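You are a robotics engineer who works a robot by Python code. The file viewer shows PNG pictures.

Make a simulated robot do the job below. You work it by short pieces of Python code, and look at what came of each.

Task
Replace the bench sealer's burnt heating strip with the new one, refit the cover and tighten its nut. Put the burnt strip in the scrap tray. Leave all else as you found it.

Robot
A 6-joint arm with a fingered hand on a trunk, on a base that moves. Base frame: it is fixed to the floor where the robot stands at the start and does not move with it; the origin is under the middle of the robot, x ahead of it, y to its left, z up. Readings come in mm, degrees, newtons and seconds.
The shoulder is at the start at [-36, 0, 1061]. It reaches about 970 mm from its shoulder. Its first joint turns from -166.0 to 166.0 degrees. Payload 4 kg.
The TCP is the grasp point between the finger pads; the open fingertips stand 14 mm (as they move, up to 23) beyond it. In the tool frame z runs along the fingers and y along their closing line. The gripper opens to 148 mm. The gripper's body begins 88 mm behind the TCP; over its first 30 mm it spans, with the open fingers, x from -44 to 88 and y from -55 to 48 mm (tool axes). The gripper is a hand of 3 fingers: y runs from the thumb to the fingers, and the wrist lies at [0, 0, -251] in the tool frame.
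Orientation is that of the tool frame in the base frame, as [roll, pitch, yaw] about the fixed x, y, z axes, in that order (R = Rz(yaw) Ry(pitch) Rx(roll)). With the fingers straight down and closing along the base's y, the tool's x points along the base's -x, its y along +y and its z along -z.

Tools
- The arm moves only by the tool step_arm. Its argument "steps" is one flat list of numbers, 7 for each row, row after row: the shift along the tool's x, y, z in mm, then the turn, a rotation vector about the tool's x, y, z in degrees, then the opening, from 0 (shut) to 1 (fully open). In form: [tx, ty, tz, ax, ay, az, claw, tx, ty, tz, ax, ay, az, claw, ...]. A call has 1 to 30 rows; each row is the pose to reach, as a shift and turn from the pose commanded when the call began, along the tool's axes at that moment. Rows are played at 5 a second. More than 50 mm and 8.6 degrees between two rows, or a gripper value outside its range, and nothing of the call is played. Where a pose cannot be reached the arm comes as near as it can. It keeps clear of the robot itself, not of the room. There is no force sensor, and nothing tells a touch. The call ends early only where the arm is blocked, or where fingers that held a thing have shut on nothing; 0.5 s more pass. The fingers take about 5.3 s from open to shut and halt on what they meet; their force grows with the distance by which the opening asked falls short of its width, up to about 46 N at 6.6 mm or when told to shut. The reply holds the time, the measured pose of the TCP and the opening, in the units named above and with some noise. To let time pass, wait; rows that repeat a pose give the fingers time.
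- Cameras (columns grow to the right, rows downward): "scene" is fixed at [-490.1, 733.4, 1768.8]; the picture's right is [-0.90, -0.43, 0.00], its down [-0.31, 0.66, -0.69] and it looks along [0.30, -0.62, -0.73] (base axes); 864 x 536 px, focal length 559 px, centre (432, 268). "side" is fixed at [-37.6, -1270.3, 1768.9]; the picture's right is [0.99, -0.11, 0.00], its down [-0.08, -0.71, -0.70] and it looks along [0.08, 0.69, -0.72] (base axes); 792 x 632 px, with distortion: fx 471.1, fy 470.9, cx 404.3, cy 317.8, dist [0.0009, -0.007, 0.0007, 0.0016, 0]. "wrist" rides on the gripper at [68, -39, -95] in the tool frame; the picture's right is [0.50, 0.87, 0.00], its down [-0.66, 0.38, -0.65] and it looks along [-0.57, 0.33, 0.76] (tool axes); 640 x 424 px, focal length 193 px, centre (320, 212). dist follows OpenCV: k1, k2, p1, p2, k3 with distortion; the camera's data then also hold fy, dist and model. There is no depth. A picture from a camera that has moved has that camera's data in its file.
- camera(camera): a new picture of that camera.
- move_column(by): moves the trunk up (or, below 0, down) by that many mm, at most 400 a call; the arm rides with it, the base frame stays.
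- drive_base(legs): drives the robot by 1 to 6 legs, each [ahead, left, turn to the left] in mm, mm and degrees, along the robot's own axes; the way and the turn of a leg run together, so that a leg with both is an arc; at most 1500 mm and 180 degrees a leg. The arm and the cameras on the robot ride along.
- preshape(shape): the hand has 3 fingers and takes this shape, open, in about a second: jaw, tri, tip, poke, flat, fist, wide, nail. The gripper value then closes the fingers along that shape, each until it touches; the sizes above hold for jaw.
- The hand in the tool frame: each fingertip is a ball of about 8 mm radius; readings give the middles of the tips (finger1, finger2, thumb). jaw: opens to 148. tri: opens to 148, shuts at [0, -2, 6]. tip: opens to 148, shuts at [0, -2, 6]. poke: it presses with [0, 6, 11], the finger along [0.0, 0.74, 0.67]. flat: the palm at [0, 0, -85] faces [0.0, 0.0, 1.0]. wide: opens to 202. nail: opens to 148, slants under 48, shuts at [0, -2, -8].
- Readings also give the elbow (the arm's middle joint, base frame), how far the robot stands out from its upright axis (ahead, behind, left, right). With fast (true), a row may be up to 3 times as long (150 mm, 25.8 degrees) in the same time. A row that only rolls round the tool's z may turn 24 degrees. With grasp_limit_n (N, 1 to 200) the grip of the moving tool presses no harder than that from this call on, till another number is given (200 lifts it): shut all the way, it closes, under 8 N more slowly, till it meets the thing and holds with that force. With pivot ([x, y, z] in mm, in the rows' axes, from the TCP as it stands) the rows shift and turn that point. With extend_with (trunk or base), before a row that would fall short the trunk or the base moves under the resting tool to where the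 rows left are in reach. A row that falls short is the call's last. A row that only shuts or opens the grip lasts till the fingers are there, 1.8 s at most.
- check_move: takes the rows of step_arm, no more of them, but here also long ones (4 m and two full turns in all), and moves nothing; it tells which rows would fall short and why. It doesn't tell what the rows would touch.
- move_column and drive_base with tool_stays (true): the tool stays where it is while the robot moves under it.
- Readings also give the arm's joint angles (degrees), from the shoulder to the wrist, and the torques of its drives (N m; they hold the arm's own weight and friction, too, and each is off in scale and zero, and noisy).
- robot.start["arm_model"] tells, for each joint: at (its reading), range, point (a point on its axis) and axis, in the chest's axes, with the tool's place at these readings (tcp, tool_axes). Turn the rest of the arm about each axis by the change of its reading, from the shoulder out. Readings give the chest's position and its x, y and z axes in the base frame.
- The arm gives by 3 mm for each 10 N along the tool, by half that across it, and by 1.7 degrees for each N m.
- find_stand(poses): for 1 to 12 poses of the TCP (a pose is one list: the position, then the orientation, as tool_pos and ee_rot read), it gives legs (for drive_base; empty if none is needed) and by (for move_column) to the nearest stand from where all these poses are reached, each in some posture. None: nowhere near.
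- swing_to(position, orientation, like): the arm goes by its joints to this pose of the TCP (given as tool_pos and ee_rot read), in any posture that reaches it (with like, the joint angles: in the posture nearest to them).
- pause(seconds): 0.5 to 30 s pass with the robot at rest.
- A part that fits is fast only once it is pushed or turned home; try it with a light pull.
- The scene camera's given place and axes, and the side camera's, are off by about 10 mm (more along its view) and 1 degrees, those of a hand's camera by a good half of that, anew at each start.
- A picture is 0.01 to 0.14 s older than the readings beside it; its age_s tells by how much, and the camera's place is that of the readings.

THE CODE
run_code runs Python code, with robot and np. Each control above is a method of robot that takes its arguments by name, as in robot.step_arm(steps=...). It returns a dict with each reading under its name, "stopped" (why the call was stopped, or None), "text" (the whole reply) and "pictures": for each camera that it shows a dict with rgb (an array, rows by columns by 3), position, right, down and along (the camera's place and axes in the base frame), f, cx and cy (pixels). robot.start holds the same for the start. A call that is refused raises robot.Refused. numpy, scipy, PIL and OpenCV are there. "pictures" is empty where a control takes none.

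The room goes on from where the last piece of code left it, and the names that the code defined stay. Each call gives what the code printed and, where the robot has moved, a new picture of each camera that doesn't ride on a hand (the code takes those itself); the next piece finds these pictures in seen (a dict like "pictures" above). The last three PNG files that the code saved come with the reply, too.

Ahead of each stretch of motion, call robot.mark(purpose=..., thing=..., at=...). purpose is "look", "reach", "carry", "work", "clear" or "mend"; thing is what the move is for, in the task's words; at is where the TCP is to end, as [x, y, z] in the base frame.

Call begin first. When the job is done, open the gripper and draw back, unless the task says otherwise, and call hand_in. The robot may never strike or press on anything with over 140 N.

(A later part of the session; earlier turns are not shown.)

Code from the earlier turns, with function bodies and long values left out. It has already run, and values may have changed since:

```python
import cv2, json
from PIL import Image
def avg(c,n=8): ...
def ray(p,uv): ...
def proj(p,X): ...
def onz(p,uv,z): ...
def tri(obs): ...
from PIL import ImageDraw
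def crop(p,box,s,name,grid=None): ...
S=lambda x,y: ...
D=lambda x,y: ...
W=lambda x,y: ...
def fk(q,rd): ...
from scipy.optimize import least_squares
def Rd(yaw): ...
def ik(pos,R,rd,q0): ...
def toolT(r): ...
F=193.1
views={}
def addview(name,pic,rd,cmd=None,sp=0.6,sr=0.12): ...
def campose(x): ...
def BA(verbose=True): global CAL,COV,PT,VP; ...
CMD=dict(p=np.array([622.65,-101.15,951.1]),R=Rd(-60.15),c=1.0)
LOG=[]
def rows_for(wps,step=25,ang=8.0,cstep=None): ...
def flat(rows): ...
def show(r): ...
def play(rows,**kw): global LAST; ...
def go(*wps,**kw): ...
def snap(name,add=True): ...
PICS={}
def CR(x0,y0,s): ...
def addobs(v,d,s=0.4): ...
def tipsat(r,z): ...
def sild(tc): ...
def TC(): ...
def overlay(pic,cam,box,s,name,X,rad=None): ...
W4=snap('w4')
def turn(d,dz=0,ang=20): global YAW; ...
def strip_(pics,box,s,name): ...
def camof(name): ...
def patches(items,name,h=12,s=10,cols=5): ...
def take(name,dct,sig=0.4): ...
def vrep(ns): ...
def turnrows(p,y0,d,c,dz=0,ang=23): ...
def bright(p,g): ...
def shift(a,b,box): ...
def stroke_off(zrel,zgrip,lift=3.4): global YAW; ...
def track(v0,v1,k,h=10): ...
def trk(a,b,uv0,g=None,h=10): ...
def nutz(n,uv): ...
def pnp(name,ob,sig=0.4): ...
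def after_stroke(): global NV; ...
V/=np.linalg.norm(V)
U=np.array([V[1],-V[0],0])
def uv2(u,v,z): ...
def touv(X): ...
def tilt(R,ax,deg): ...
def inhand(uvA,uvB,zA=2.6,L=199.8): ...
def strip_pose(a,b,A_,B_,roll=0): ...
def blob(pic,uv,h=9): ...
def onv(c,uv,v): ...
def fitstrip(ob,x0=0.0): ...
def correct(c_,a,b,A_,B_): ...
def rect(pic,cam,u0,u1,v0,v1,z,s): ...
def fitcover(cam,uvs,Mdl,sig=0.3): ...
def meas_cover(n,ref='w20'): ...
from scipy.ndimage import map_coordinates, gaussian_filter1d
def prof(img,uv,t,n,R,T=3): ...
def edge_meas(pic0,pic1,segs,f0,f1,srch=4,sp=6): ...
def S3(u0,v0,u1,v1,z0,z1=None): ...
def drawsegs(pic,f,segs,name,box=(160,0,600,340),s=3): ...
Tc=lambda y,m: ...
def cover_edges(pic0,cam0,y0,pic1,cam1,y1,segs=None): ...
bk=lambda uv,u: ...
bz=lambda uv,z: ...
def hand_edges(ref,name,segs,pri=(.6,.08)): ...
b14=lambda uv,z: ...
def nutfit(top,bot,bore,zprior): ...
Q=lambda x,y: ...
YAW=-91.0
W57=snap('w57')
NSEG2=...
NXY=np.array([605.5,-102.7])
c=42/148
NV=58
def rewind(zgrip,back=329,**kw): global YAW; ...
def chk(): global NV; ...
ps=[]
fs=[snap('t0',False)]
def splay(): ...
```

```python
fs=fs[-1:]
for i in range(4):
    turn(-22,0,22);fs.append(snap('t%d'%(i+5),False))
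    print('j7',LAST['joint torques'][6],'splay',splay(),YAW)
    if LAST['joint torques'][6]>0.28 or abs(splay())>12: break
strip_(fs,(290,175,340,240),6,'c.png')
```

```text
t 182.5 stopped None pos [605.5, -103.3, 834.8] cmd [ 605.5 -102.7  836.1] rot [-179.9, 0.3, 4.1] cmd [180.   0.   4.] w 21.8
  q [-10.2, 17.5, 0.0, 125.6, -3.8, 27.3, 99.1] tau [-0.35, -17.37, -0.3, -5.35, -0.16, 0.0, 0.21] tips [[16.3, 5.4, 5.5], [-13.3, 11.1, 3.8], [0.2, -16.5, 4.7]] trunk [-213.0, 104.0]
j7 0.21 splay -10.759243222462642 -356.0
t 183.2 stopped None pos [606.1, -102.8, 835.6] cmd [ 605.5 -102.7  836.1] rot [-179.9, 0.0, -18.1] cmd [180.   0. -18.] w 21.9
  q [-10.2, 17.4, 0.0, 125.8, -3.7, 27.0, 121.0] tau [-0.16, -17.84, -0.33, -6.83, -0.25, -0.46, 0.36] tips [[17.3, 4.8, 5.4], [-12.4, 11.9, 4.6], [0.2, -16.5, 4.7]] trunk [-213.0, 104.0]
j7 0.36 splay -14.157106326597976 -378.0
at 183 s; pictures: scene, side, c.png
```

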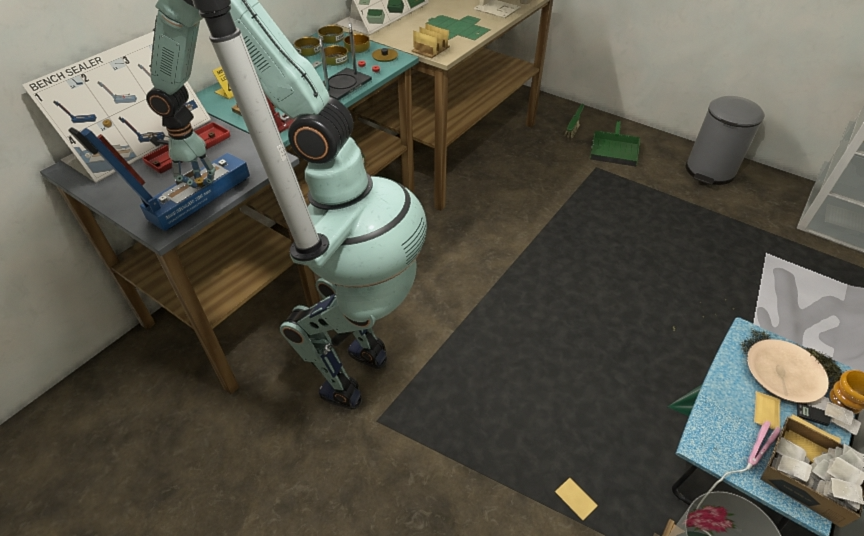

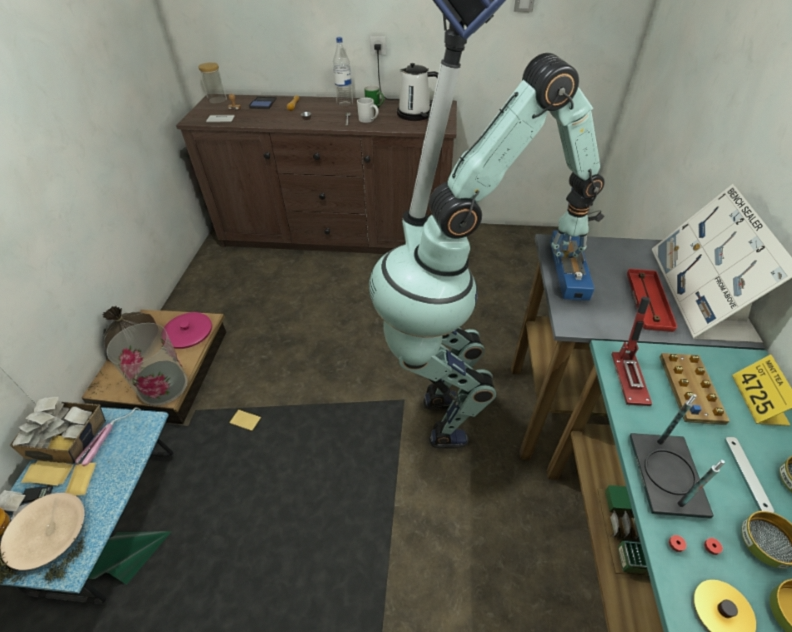

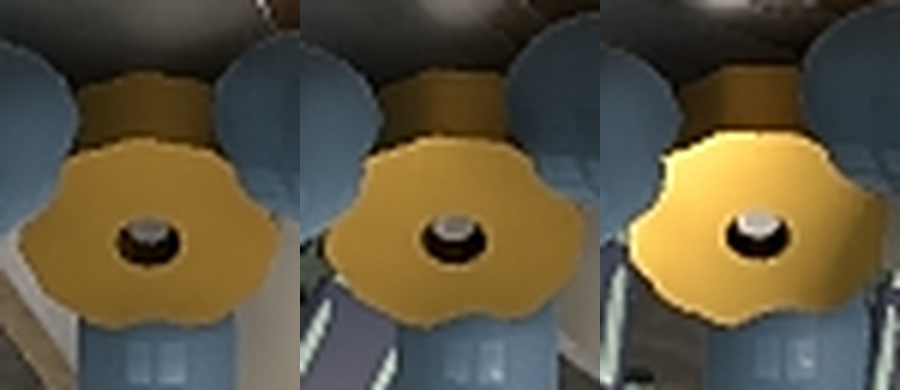

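```python
for i in range(2):
    turn(-12,0,12);fs.append(snap('t%d'%(i+7),False))
    print('j7',LAST['joint torques'][6],'splay',splay(),YAW)
    if LAST['joint torques'][6]>0.7: break
def topview(n):
    addview(n,*PICS[n]);cam=camof(n);hb=blob(PICS[n][0],(315.5,214.5),8)
    return rect(bright(PICS[n][0],.8),cam,-45,-9,-18,18,835.2,9)
Image.fromarray(np.hstack([topview(n) for n in ['t5','t6','t7','t8'] if n in PICS])).save('b.png')
strip_(fs[-4:],(290,175,340,240),7,'c.png')
```

```text
t 184.2 stopped None pos [605.8, -102.0, 834.0] cmd [ 605.5 -102.7  836.1] rot [-179.9, -0.2, -29.5] cmd [180.   0. -30.] w 22.2
  q [-10.2, 17.4, 0.0, 125.8, -4.0, 26.8, 133.0] tau [-0.01, -16.62, -0.44, -4.36, 0.02, 0.56, 0.36] tips [[17.3, 4.8, 5.4], [-12.4, 11.9, 4.6], [0.2, -16.5, 4.7]] trunk [-213.0, 104.0]
j7 0.36 splay -14.157106326597976 -390.0
t 184.9 stopped None pos [607.5, -104.1, 833.7] cmd [ 605.5 -102.7  836.1] rot [179.9, -0.1, -41.5] cmd [180.   0. -42.] w 21.4
  q [-10.2, 17.5, 0.0, 125.5, -4.3, 27.1, 145.1] tau [-1.95, -16.32, -0.35, -2.9, 0.69, 1.31, 0.36] tips [[15.3, 2.1, 4.5], [-11.2, 14.1, 3.5], [0.0, -16.1, 4.1]] trunk [-213.0, 104.0]
j7 0.36 splay -21.861834268097265 -402.0
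t5 [ 605.5 -103.3  834.8] [ 605.7 -103.9  834.8] [1.7995e+02 1.5000e-01 4.0600e+00] [-179.9, 0.3, 4.1]
t6 [ 606.1 -102.8  835.6] [ 604.8 -103.1  834.9] [179.98   0.   -17.9 ] [-179.9, 0.0, -18.1]
t7 [ 605.8 -102.   834. ] [ 605.6 -102.8  833.5] [-179.93   -0.21  -29.43] [-179.9, -0.2, -29.5]
t8 [ 607.5 -104.1  833.7] [ 607.3 -104.5  835.3] [179.99  -0.22 -41.38] [179.9, -0.1, -41.5]
at 185 s; pictures: scene, side, b.png, c.png
```

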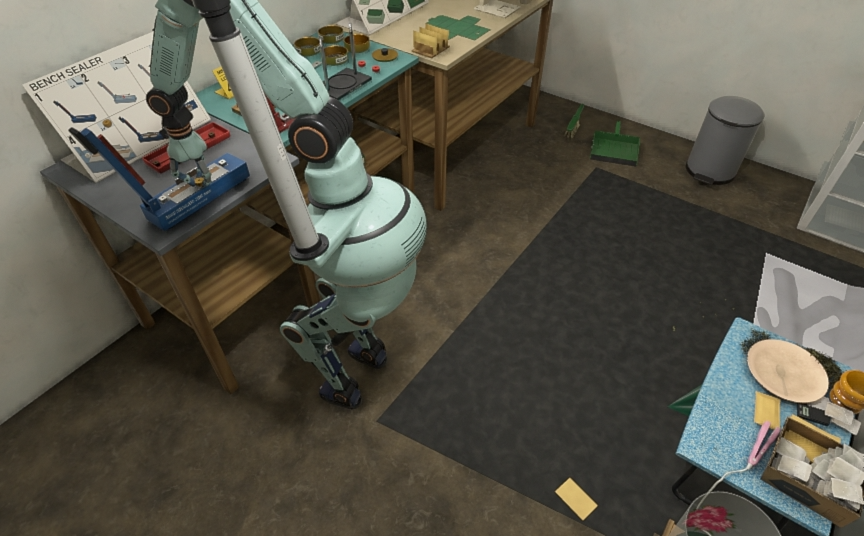

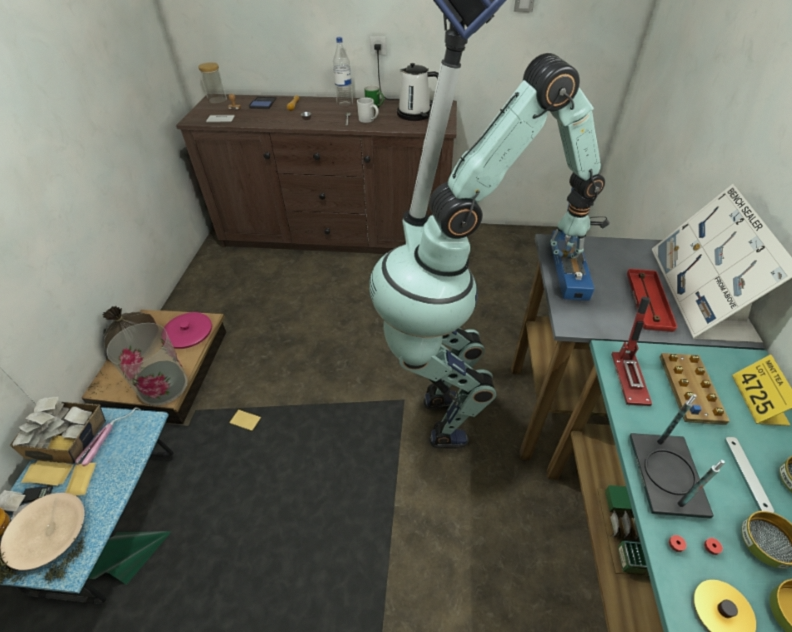

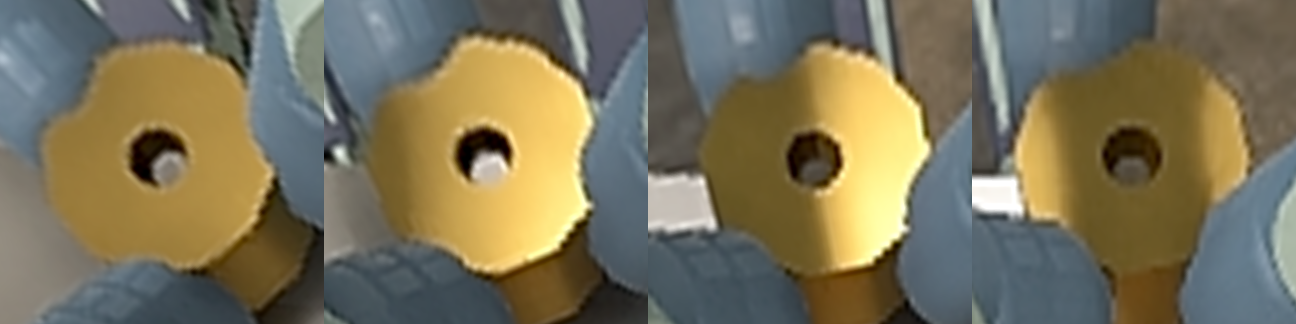

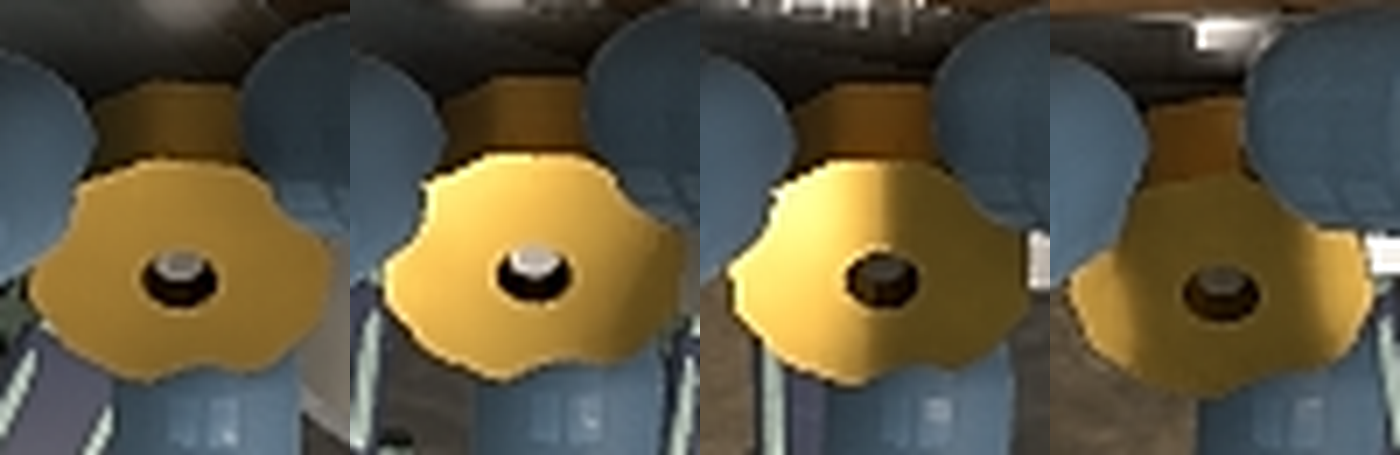

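```python
addview('t4',*PICS['t4'])
ims=[]
for n in ['t4','t5','t6','t7','t8','w4']:
    pic=PICS[n][0];cam=camof(n)
    im=Image.fromarray(rect(bright(pic,.8),cam,-45,-1,-22,22,835.2,10));d=ImageDraw.Draw(im);d.text((5,5),n,fill=(0,255,0));ims.append(np.array(im))
Image.fromarray(np.vstack([np.hstack(ims[:3]),np.hstack(ims[3:])])).save('b.png')
crop(PICS['t8'][0],(0,0,640,424),2,'c.png',20)
```

```text
t4 [ 606.1 -103.3  835.1] [ 606.4 -103.7  835.1] [-179.95   -0.21   26.25] [179.9, -0.1, 26.2]
at 185 s; pictures: b.png, c.png
```

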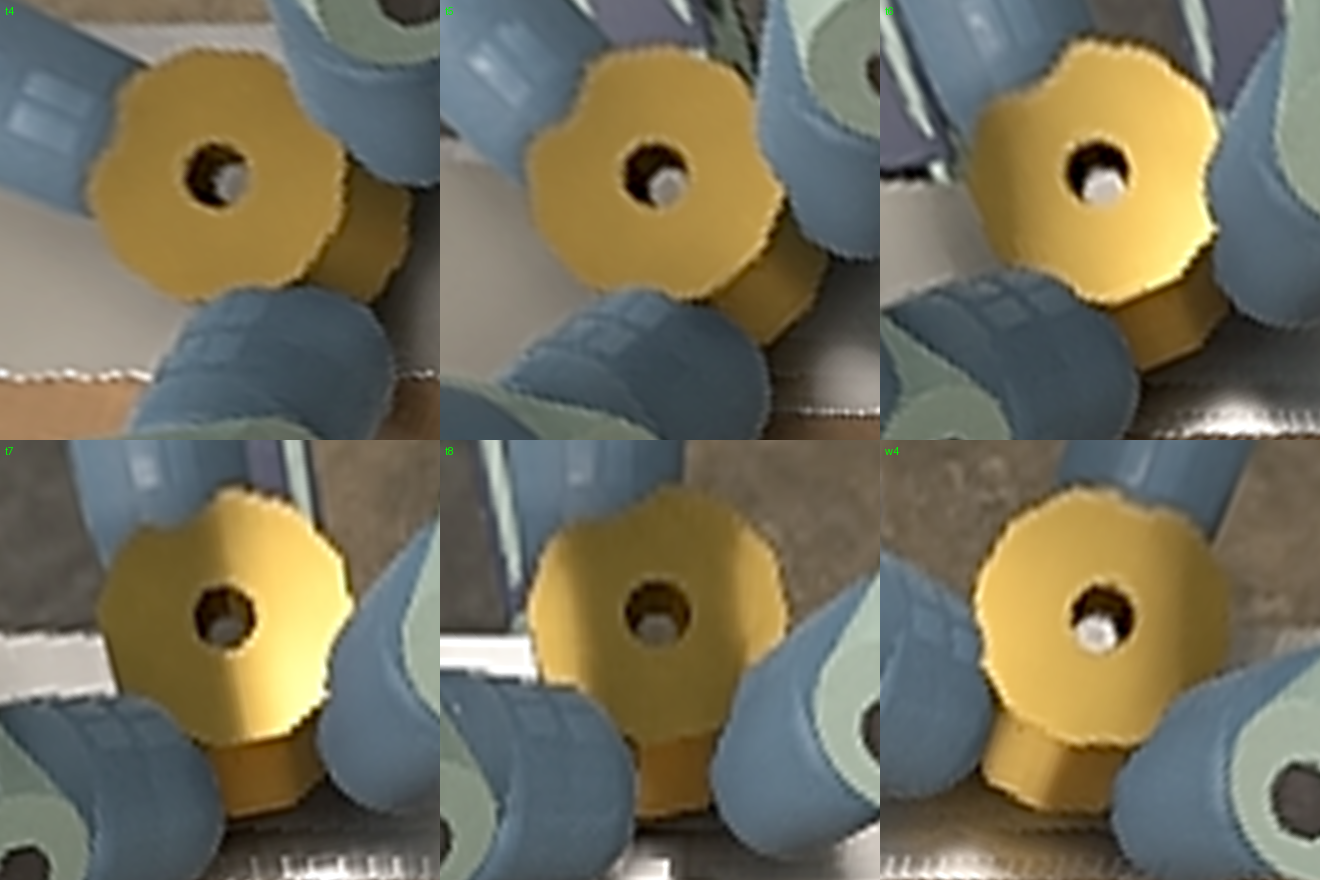

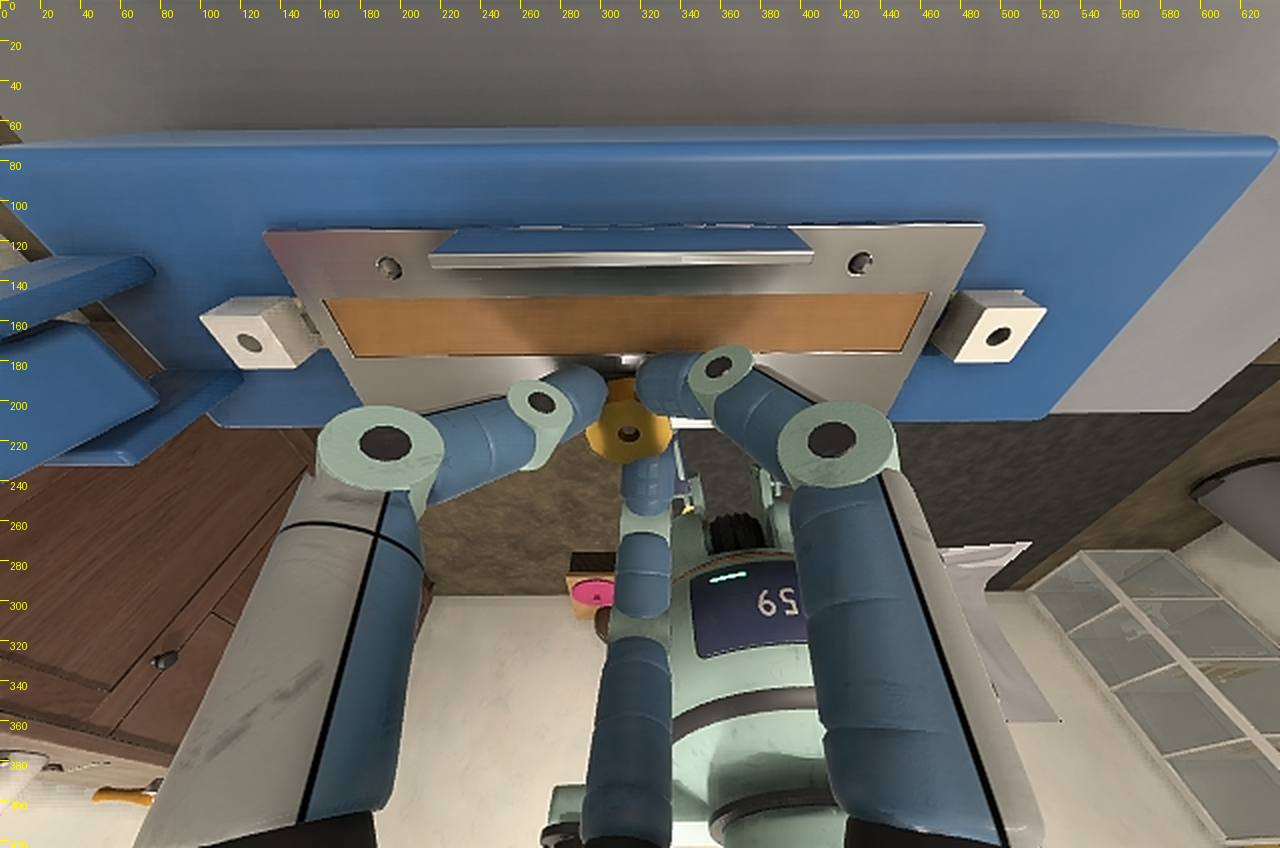

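```python
turn(-14,0,7);snap('t9')
print('j7',LAST['joint torques'][6],'splay',splay(),YAW)
ims=[]
for n in ['t7','t8','t9']:
    pic=PICS[n][0];cam=camof(n)
    im=Image.fromarray(rect(bright(pic,.8),cam,-45,-1,-22,22,835.2,10));d=ImageDraw.Draw(im);d.text((5,5),n,fill=(0,255,0));ims.append(np.array(im))
Image.fromarray(np.hstack(ims)).save('b.png')
```

```text
t 185.8 stopped None pos [607.9, -103.6, 833.5] cmd [ 605.5 -102.7  836.1] rot [-179.6, -0.2, -55.5] cmd [180.  -0. -56.] w 21.4
  q [-10.1, 17.4, 0.0, 125.8, -4.0, 26.5, 158.8] tau [-0.89, -16.3, -0.36, -2.91, 0.6, 1.77, 0.4] tips [[15.9, 1.1, 3.9], [-9.4, 17.2, 3.5], [0.1, -15.3, 4.7]] trunk [-213.0, 104.0]
t9 [ 607.9 -103.6  833.5] [ 608.9 -103.4  834.8] [-179.61   -0.18  -55.48] [-179.6, -0.2, -55.5]
j7 0.4 splay -28.692664714657003 -416.0
at 186 s; pictures: scene, side, b.png
```

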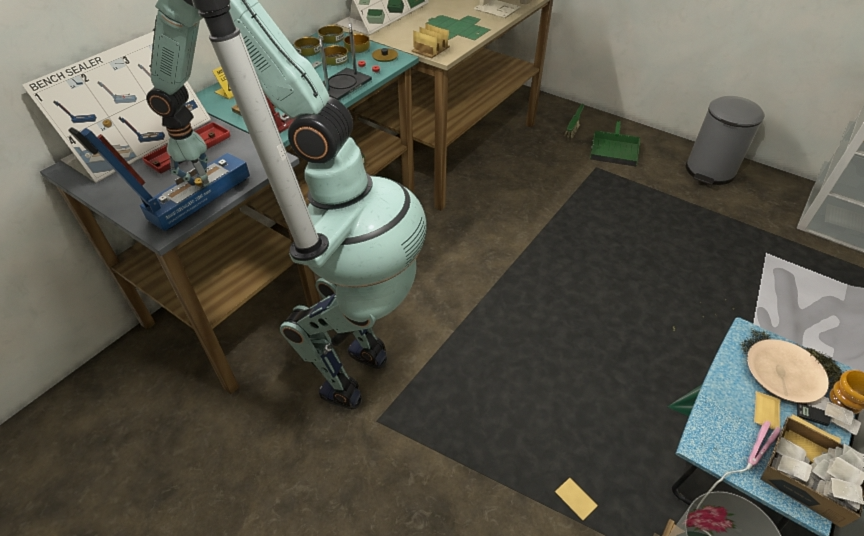

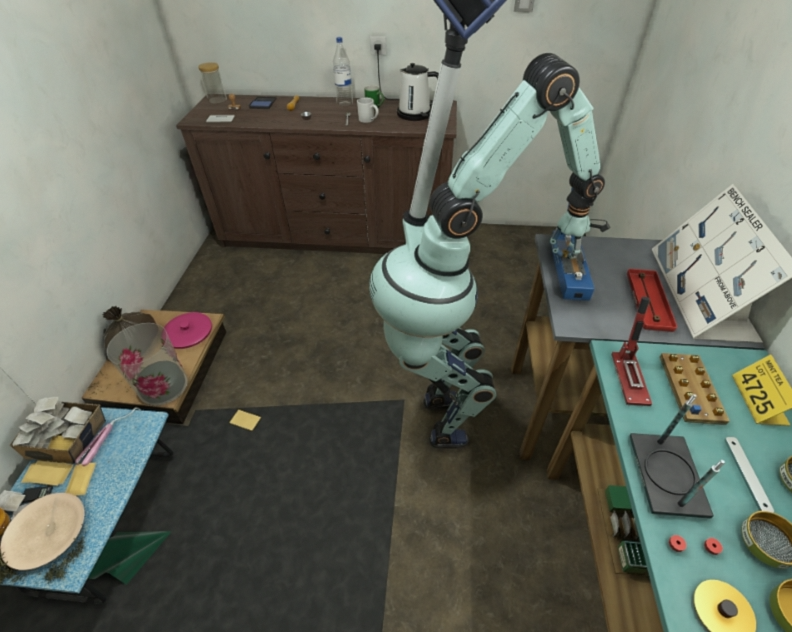

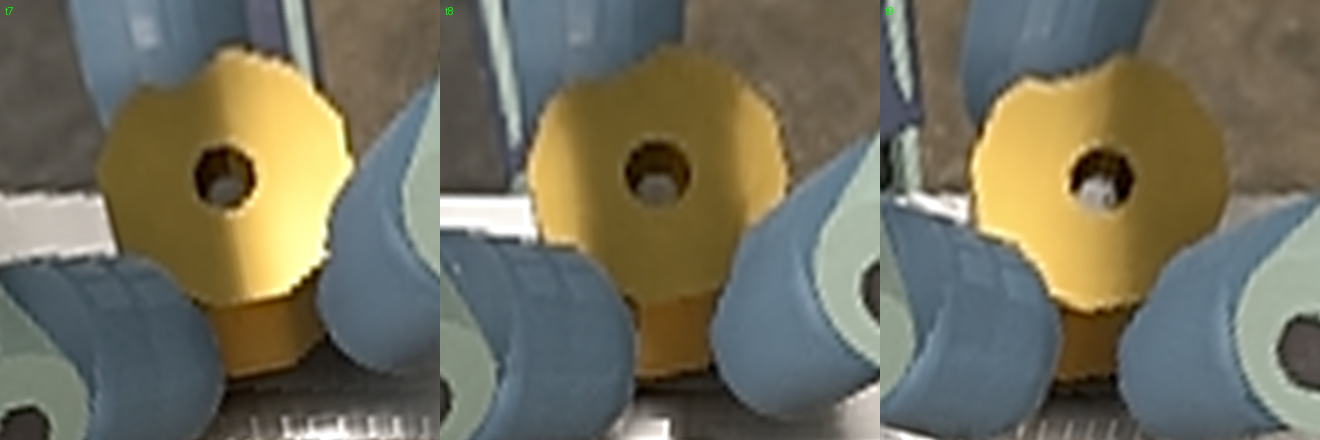

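```python
def phase(n):
    if n not in views: addview(n,*PICS[n])
    pic=PICS[n][0];cam=camof(n);s=10;im=rect(pic,cam,-47,-7,-20,20,835.2,s).astype(float)
    ye=(im[...,0]-im[...,2])/(im[...,0]+im[...,2]+20)
    pts_=[]
    cd=np.degrees(np.arctan2((cam['position']-cam['tp'])@U,(cam['position']-cam['tp'])@V))
    for a in np.arange(0,360,2.):
        da=(a-cd+180)%360-180
        if not(95<abs(da)<150): continue
        r=np.arange(10,16,.05);x=(20+r*np.cos(np.radians(a)))*s;y=(19.9+r*np.sin(np.radians(a)))*s
        g=-gaussian_filter1d(map_coordinates(ye,[y,x],order=1),6,order=1);i=g.argmax();pts_.append((x[i]/s-20,y[i]/s-19.9))
    P_=np.array(pts_);best=None
    for p0 in (0,10,20):
        def f(q):
            d=P_-q[:2];a=(np.degrees(np.arctan2(d[:,1],d[:,0]))-q[2])%30-15
            return np.r_[np.hypot(*d.T)*np.cos(np.radians(a))-q[3],(q[3]-12.6)*.5]
        r_=least_squares(f,[0,0,p0,12.6],loss='cauchy',f_scale=.15)
        if best is None or r_.cost<best.cost: best=r_
    return round(best.x[2]%30,1),round(cd,1),round(best.cost,2)
for n in ['t2','t3','t4','t5','t6','t7','t8','t9']:
    ph=phase(n);pic,rd_,_=PICS[n]
    g=pic['rgb'][205:240,400:440].astype(float).mean(2);w=np.clip(np.percentile(g,60)*.6-g,0,10);yy,xx=np.mgrid[205:240,400:440]
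    print(n,ph,'lag',round((ph[1]-ph[0])%30,1),'j7',rd_['joint torques'][6],'knuckle',round((w*xx).sum()/w.sum(),1),round((w*yy).sum()/w.sum(),1))
print(np.std([l[1]['joint torques'][6] for l in LOG[:60]]),np.mean([l[1]['joint torques'][6] for l in LOG[:60]]))
```

```text
t2 [ 605.6 -103.8  834.4] [ 606.4 -104.2  834.7] [ 1.7991e+02 -9.0000e-02  6.6110e+01] [179.9, -0.1, 66.1]
t2 (np.float64(13.1), np.float64(-14.9), np.float64(0.83)) lag 2.0 j7 0.11 knuckle 419.7 222.6
t3 [ 605.9 -103.2  835.1] [ 606.6 -103.4  835.4] [ 1.7999e+02 -8.0000e-02  4.6190e+01] [-180.0, -0.3, 46.1]
t3 (np.float64(26.5), np.float64(5.1), np.float64(0.81)) lag 8.6 j7 0.14 knuckle 419.7 222.8
t4 (np.float64(20.1), np.float64(25.0), np.float64(0.29)) lag 4.9 j7 0.13 knuckle 419.7 222.3
t5 (np.float64(5.0), np.float64(47.4), np.float64(0.64)) lag 12.4 j7 0.21 knuckle 419.5 220.9
t6 (np.float64(22.4), np.float64(69.4), np.float64(0.55)) lag 17.0 j7 0.36 knuckle 419.7 219.8
t7 (np.float64(27.7), np.float64(80.8), np.float64(0.52)) lag 23.1 j7 0.36 knuckle 419.2 220.2
t8 (np.float64(1.2), np.float64(92.6), np.float64(0.95)) lag 1.4 j7 0.36 knuckle 415.8 219.9
t9 (np.float64(9.3), np.float64(107.1), np.float64(0.7)) lag 7.8 j7 0.4 knuckle 415.4 219.2
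0.030347524153087387 0.10083333333333334
at 186 s; pictures: none, as the robot has not moved
```

```python
print(CMD, YAW)
print({k:v for k,v in LAST.items() if k not in('pictures',)})
p=robot.camera(camera='wrist')['pictures']['wrist']
from PIL import Image
Image.fromarray(p['rgb']).resize((1280,848),Image.LANCZOS).save('a.png')
```

```text
{'p': array([ 605.5, -102.7,  836.1]), 'R': array([[ 5.59192903e-01, -8.29037573e-01, -1.01527821e-16],
       [-8.29037573e-01, -5.59192903e-01, -6.84813799e-17],
       [ 0.00000000e+00,  1.22464680e-16, -1.00000000e+00]]), 'c': 0.0} -416.0
{'stopped': None, 'text': "clock: 185.8\ntool_pos: [607.9, -103.6, 833.5]\nee_rot: [-179.6, -0.2, -55.5]\ngrip_width: 21.4\nshape: jaw\nfingertips: [[15.9, 1.1, 3.9], [-9.4, 17.2, 3.5], [0.1, -15.3, 4.7]]\njoint angles: [-10.1, 17.4, 0.0, 125.8, -4.0, 26.5, 158.8]\njoint torques: [-0.89, -16.3, -0.36, -2.91, 0.6, 1.77, 0.4]\nelbow: [419.9, -144.7, 1376.7]\njoints allow a turn about the tool's z of: [10.0, -330.0]\ntrunk travel left (down, up): [-213.0, 104.0]\nrobot x, y, heading: [256.4, -168.7, -0.3]\nstands out: [456.0, 305.0, 359.0, 260.0]\nchest position: [186.7, -170.7, 1067.1]\nchest axes: [[0.9846, -0.0033, -0.1748], [0.0034, 1.0, 0.0001], [0.1748, -0.0007, 0.9846]]", 'clock': 185.8, 'tool_pos': [607.9, -103.6, 833.5], 'ee_rot': [-179.6, -0.2, -55.5], 'grip_width': 21.4, 'shape': 'jaw', 'fingertips': [[15.9, 1.1, 3.9], [-9.4, 17.2, 3.5], [0.1, -15.3, 4.7]], 'joint angles': [-10.1, 17.4, 0.0, 125.8, -4.0, 26.5, 158.8], 'joint torques': [-0.89, -16.3, -0.36, -2.91, 0.6, 1.77, 0.4], 'elbow': [419.9, -144.7, 1376.7], "joints allow a turn about the tool's z of": [10.0, -330.0], 'trunk travel left (down, up)': [-213.0, 104.0], 'robot x, y, heading': [256.4, -168.7, -0.3], 'stands out': [456.0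, 305.0, 359.0, 260.0], 'chest position': [186.7, -170.7, 1067.1], 'chest axes': [[0.9846, -0.0033, -0.1748], [0.0034, 1.0, 0.0001], [0.1748, -0.0007, 0.9846]]}
at 186 s; pictures: a.png
```

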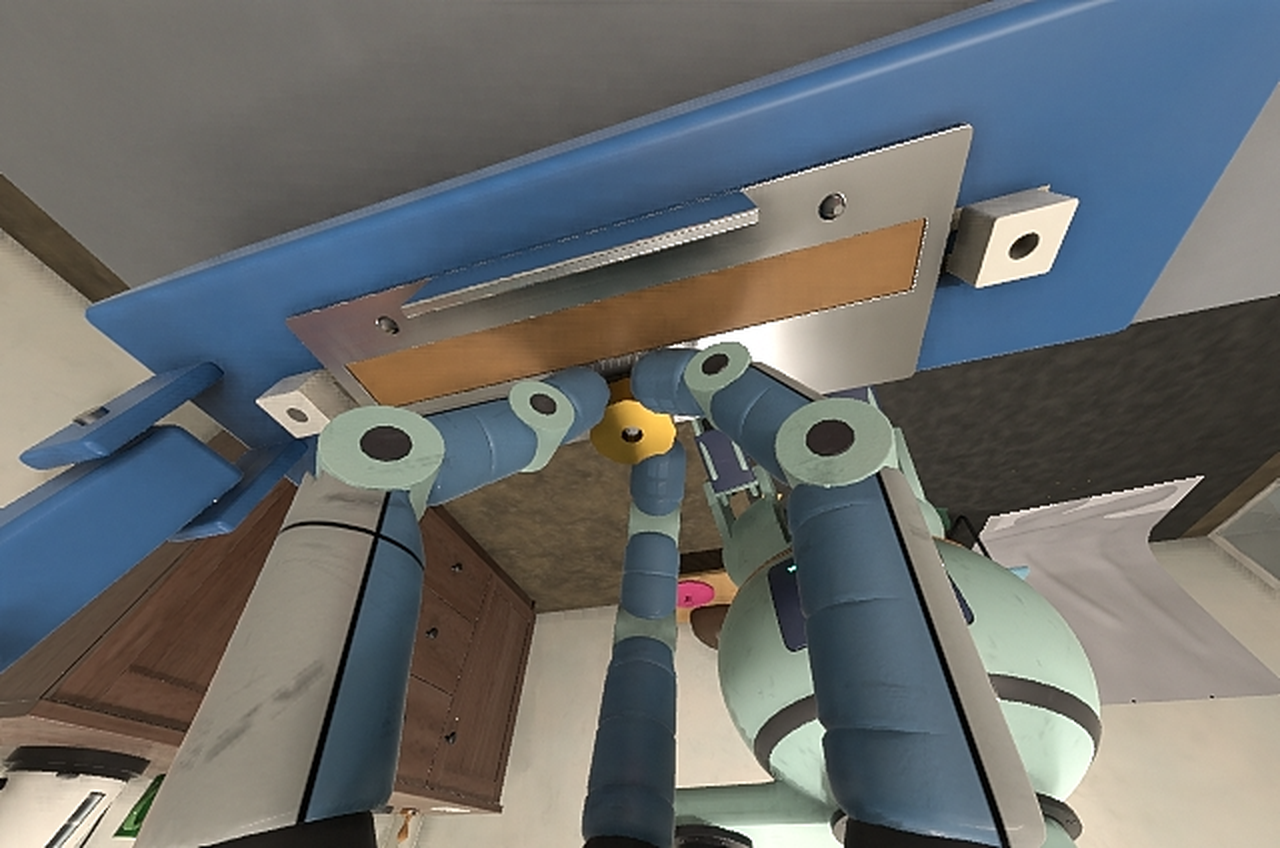

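```python
print(c, NXY)
snap('t_old',False)
robot.mark(purpose='work',thing='cover nut (tighten)',at=[605.5,-102.7,836.3])
rewind(836.3,60)
print(LAST['text'],splay())
snap('t0',False)
crop(PICS['t0'][0],(270,165,370,255),9,'a.png')
crop(PICS['t_old'][0],(270,165,370,255),9,'b.png')
```

```text
0.28378378378378377 [ 605.5 -102.7]
t 189.2 stopped None pos [604.9, -102.9, 835.1] cmd [ 605.5 -102.7  836.3] rot [179.9, -0.2, 4.0] cmd [180.   0.   4.] w 22.4
  q [-10.3, 17.3, 0.0, 125.8, -4.4, 27.0, 99.7] tau [-0.12, -16.81, -0.33, -6.06, -0.17, -0.31, 0.12] tips [[16.0, 8.0, 5.4], [-14.1, 10.2, 5.2], [-0.2, -15.5, 5.0]] trunk [-213.0, 104.0]
clock: 189.2
tool_pos: [604.9, -102.9, 835.1]
ee_rot: [179.9, -0.2, 4.0]
grip_width: 22.4
shape: jaw
fingertips: [[16.0, 8.0, 5.4], [-14.1, 10.2, 5.2], [-0.2, -15.5, 5.0]]
joint angles: [-10.3, 17.3, 0.0, 125.8, -4.4, 27.0, 99.7]
joint torques: [-0.12, -16.81, -0.33, -6.06, -0.17, -0.31, 0.12]
elbow: [420.1, -142.3, 1372.0]
joints allow a turn about the tool's z of: [70.0, -270.0]
trunk travel left (down, up): [-213.0, 104.0]
robot x, y, heading: [256.4, -168.7, -0.3]
stands out: [445.0, 306.0, 360.0, 260.0]
chest position: [185.3, -169.8, 1066.1]
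chest axes: [[0.9847, -0.0033, -0.174], [0.0034, 1.0, -0.0002], [0.1739, -0.0004, 0.9848]] -4.6585430345631025
at 189 s; pictures: scene, side, a.png, b.png
```

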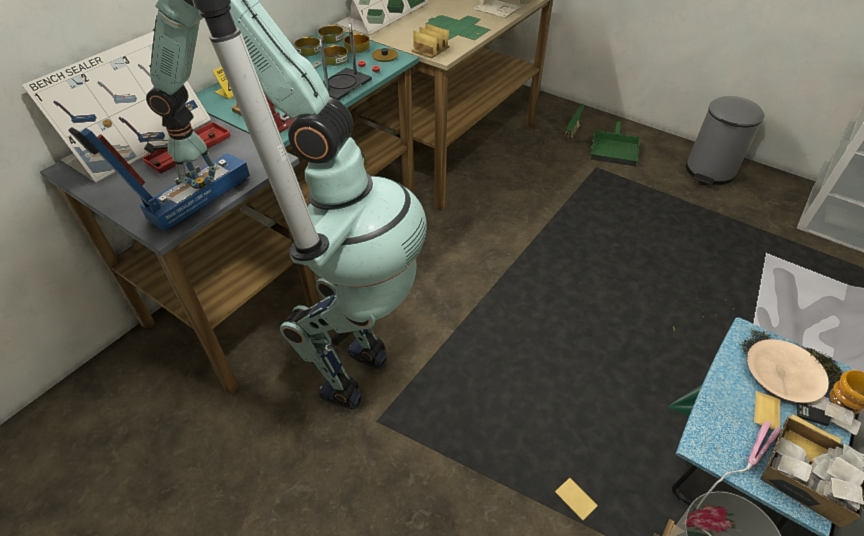

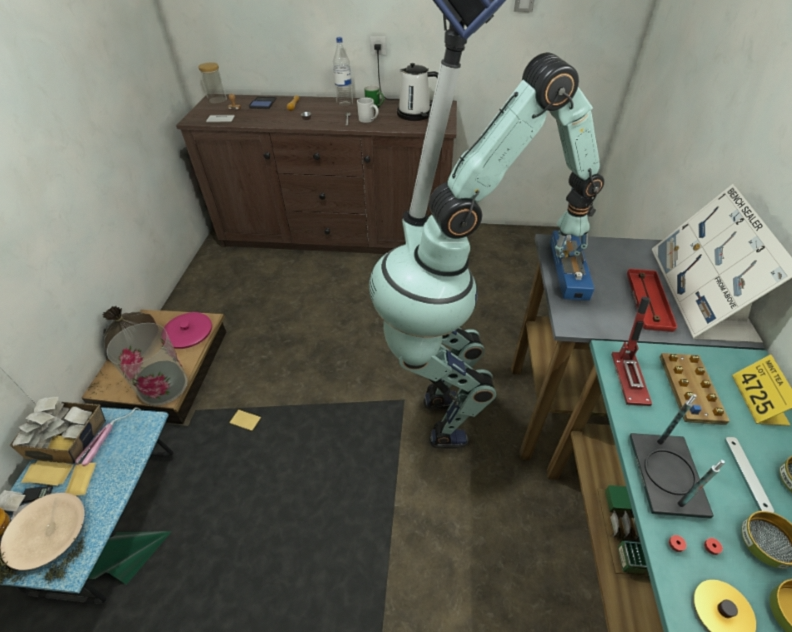

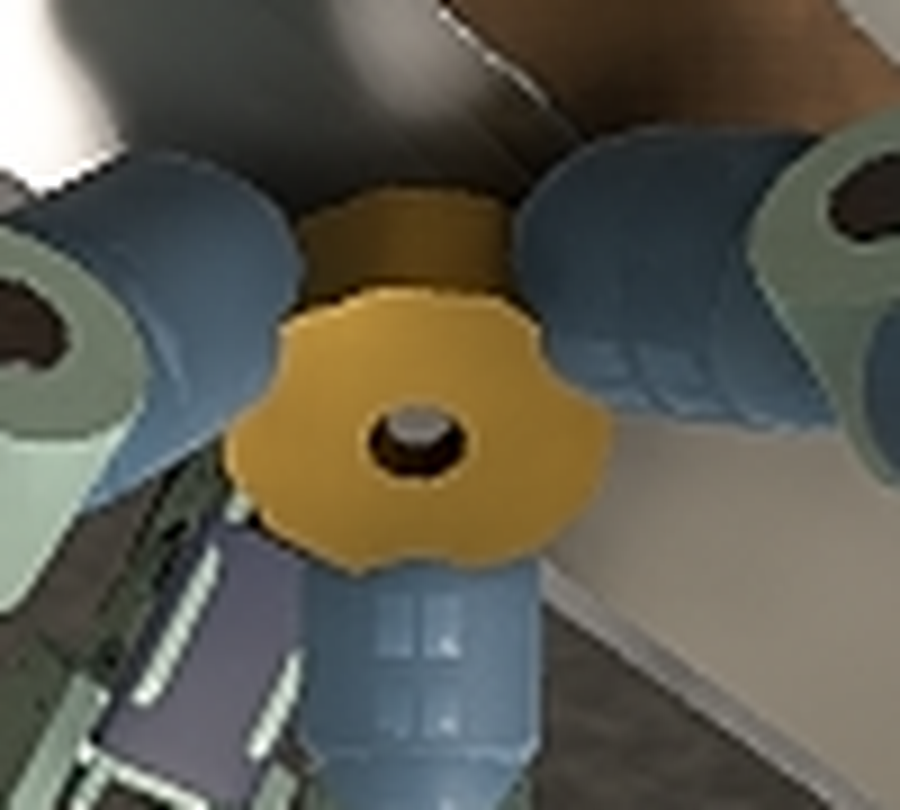

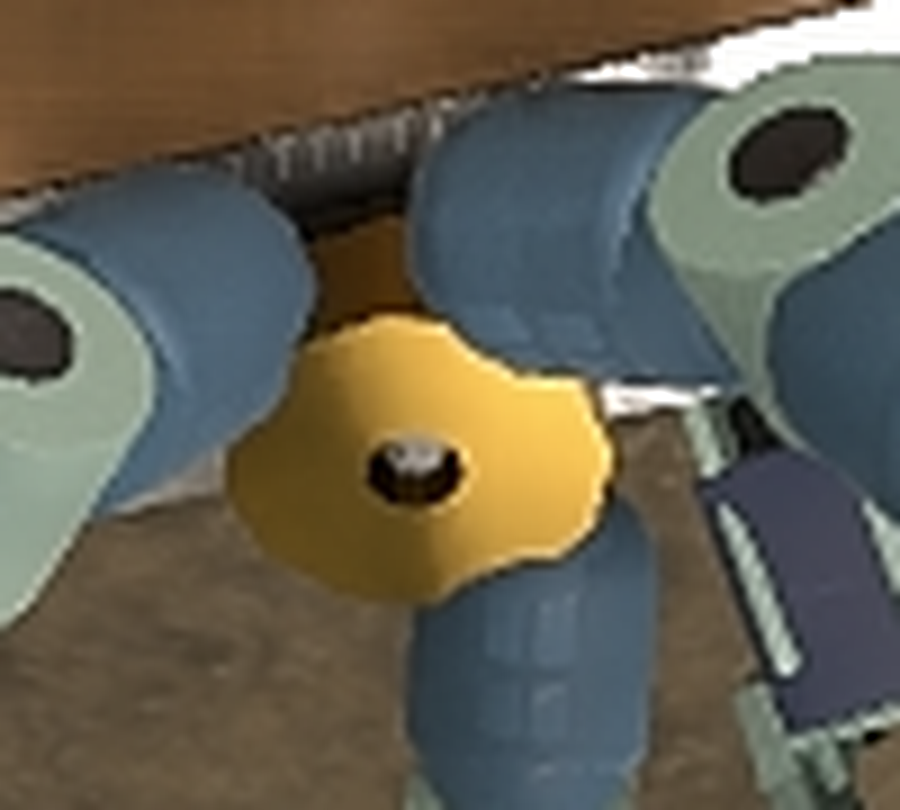

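```python
turn(-20,0,10)
print(splay())
snap('t1',False)
tq=[robot.camera(camera='wrist') for _ in range(8)]
print([t.get('joint torques',[None]*7)[6] for t in tq])
crop(PICS['t1'][0],(270,165,370,255),9,'a.png')
```

```text
t 190.1 stopped None pos [605.4, -102.6, 834.8] cmd [ 605.5 -102.7  836.3] rot [179.9, 0.0, -16.0] cmd [180.   0. -16.] w 22.4
  q [-10.2, 17.4, 0.0, 125.7, -3.9, 27.2, 119.3] tau [0.44, -17.69, -0.34, -6.24, -0.47, 0.22, 0.11] tips [[17.7, 1.4, 3.6], [-9.8, 12.9, 3.9], [-0.1, -16.8, 3.6]] trunk [-213.0, 104.0]
-24.12698752425376
[None, None, None, None, None, None, None, None]
at 190 s; pictures: scene, side, a.png
```

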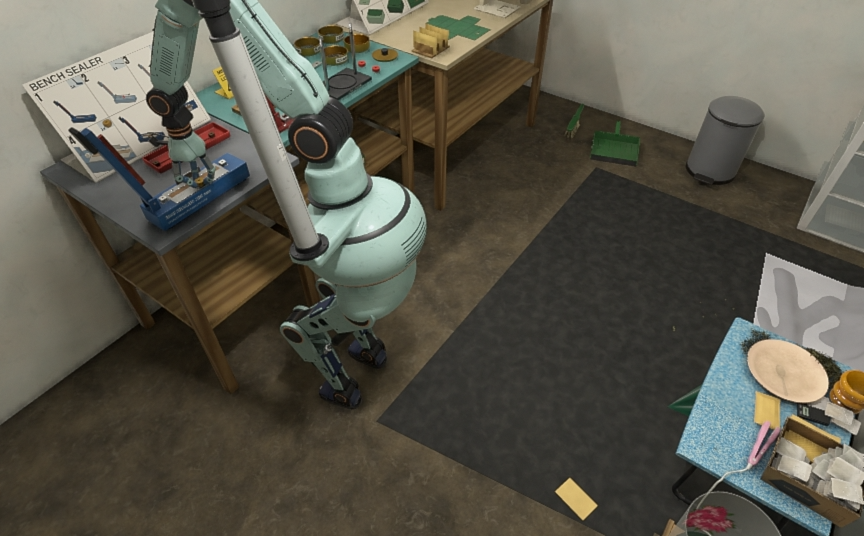

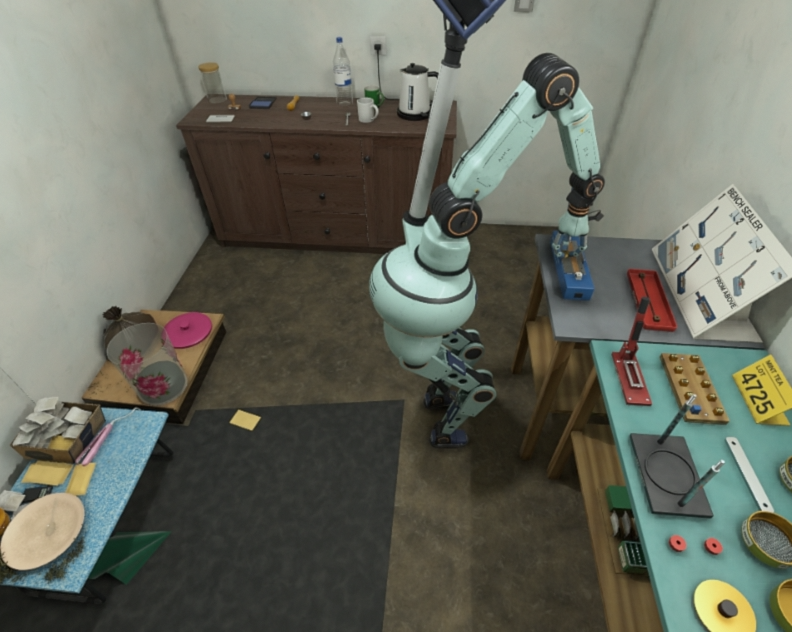

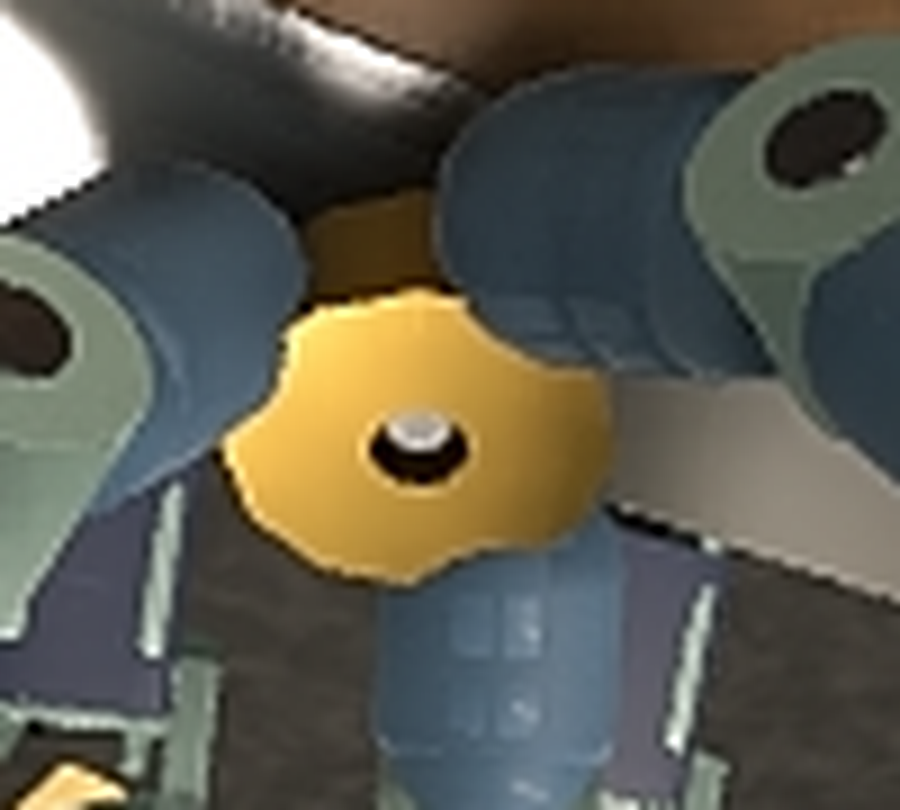

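```python
turn(-24,0,12)
print(splay())
snap('t2',False)
crop(PICS['t2'][0],(270,165,370,255),9,'a.png')
def nutrect(name,z=None,half=16,s=22):
    pic,r,cmd=PICS[name]
    from scipy.spatial.transform import Rotation as Rot
    Rt=Rot.from_euler('xyz',r['ee_rot'],degrees=True).as_matrix();pt=np.array(r['tool_pos'])
    cp,cR=CAL;R_=Rt@cR
    cam=dict(position=pt+Rt@cp,right=R_[:,0],down=R_[:,1],along=R_[:,2],f=F,cx=320.,cy=212.)
    g=np.arange(-half,half,1/s)
    yy,xx=np.meshgrid(-g,-g)
    X=np.stack([NXY[0]+xx,NXY[1]+yy,np.full_like(xx,z)],-1)
    q=proj(cam,X).astype(np.float32)-.5
    return cv2.remap(pic['rgb'],q[...,0],q[...,1],cv2.INTER_CUBIC)
ims=[nutrect(n,838,18,16) for n in ('t_old','t0','t1','t2')]
Image.fromarray(np.vstack([np.hstack(ims[:2]),np.hstack(ims[2:])])).save('b.png')
```

```text
t 191.0 stopped None pos [608.8, -104.1, 833.5] cmd [ 605.5 -102.7  836.3] rot [-179.9, -0.1, -39.9] cmd [180.   0. -40.] w 21.8
  q [-10.0, 17.6, 0.0, 125.4, -3.6, 27.0, 142.7] tau [0.48, -16.63, -0.45, -2.6, -0.45, 1.95, 0.03] tips [[14.3, -6.3, 0.7], [-8.9, 17.1, 3.6], [0.6, -13.3, 3.1]] trunk [-213.0, 104.0]
-43.1404081120387
at 191 s; pictures: scene, side, a.png, b.png
```

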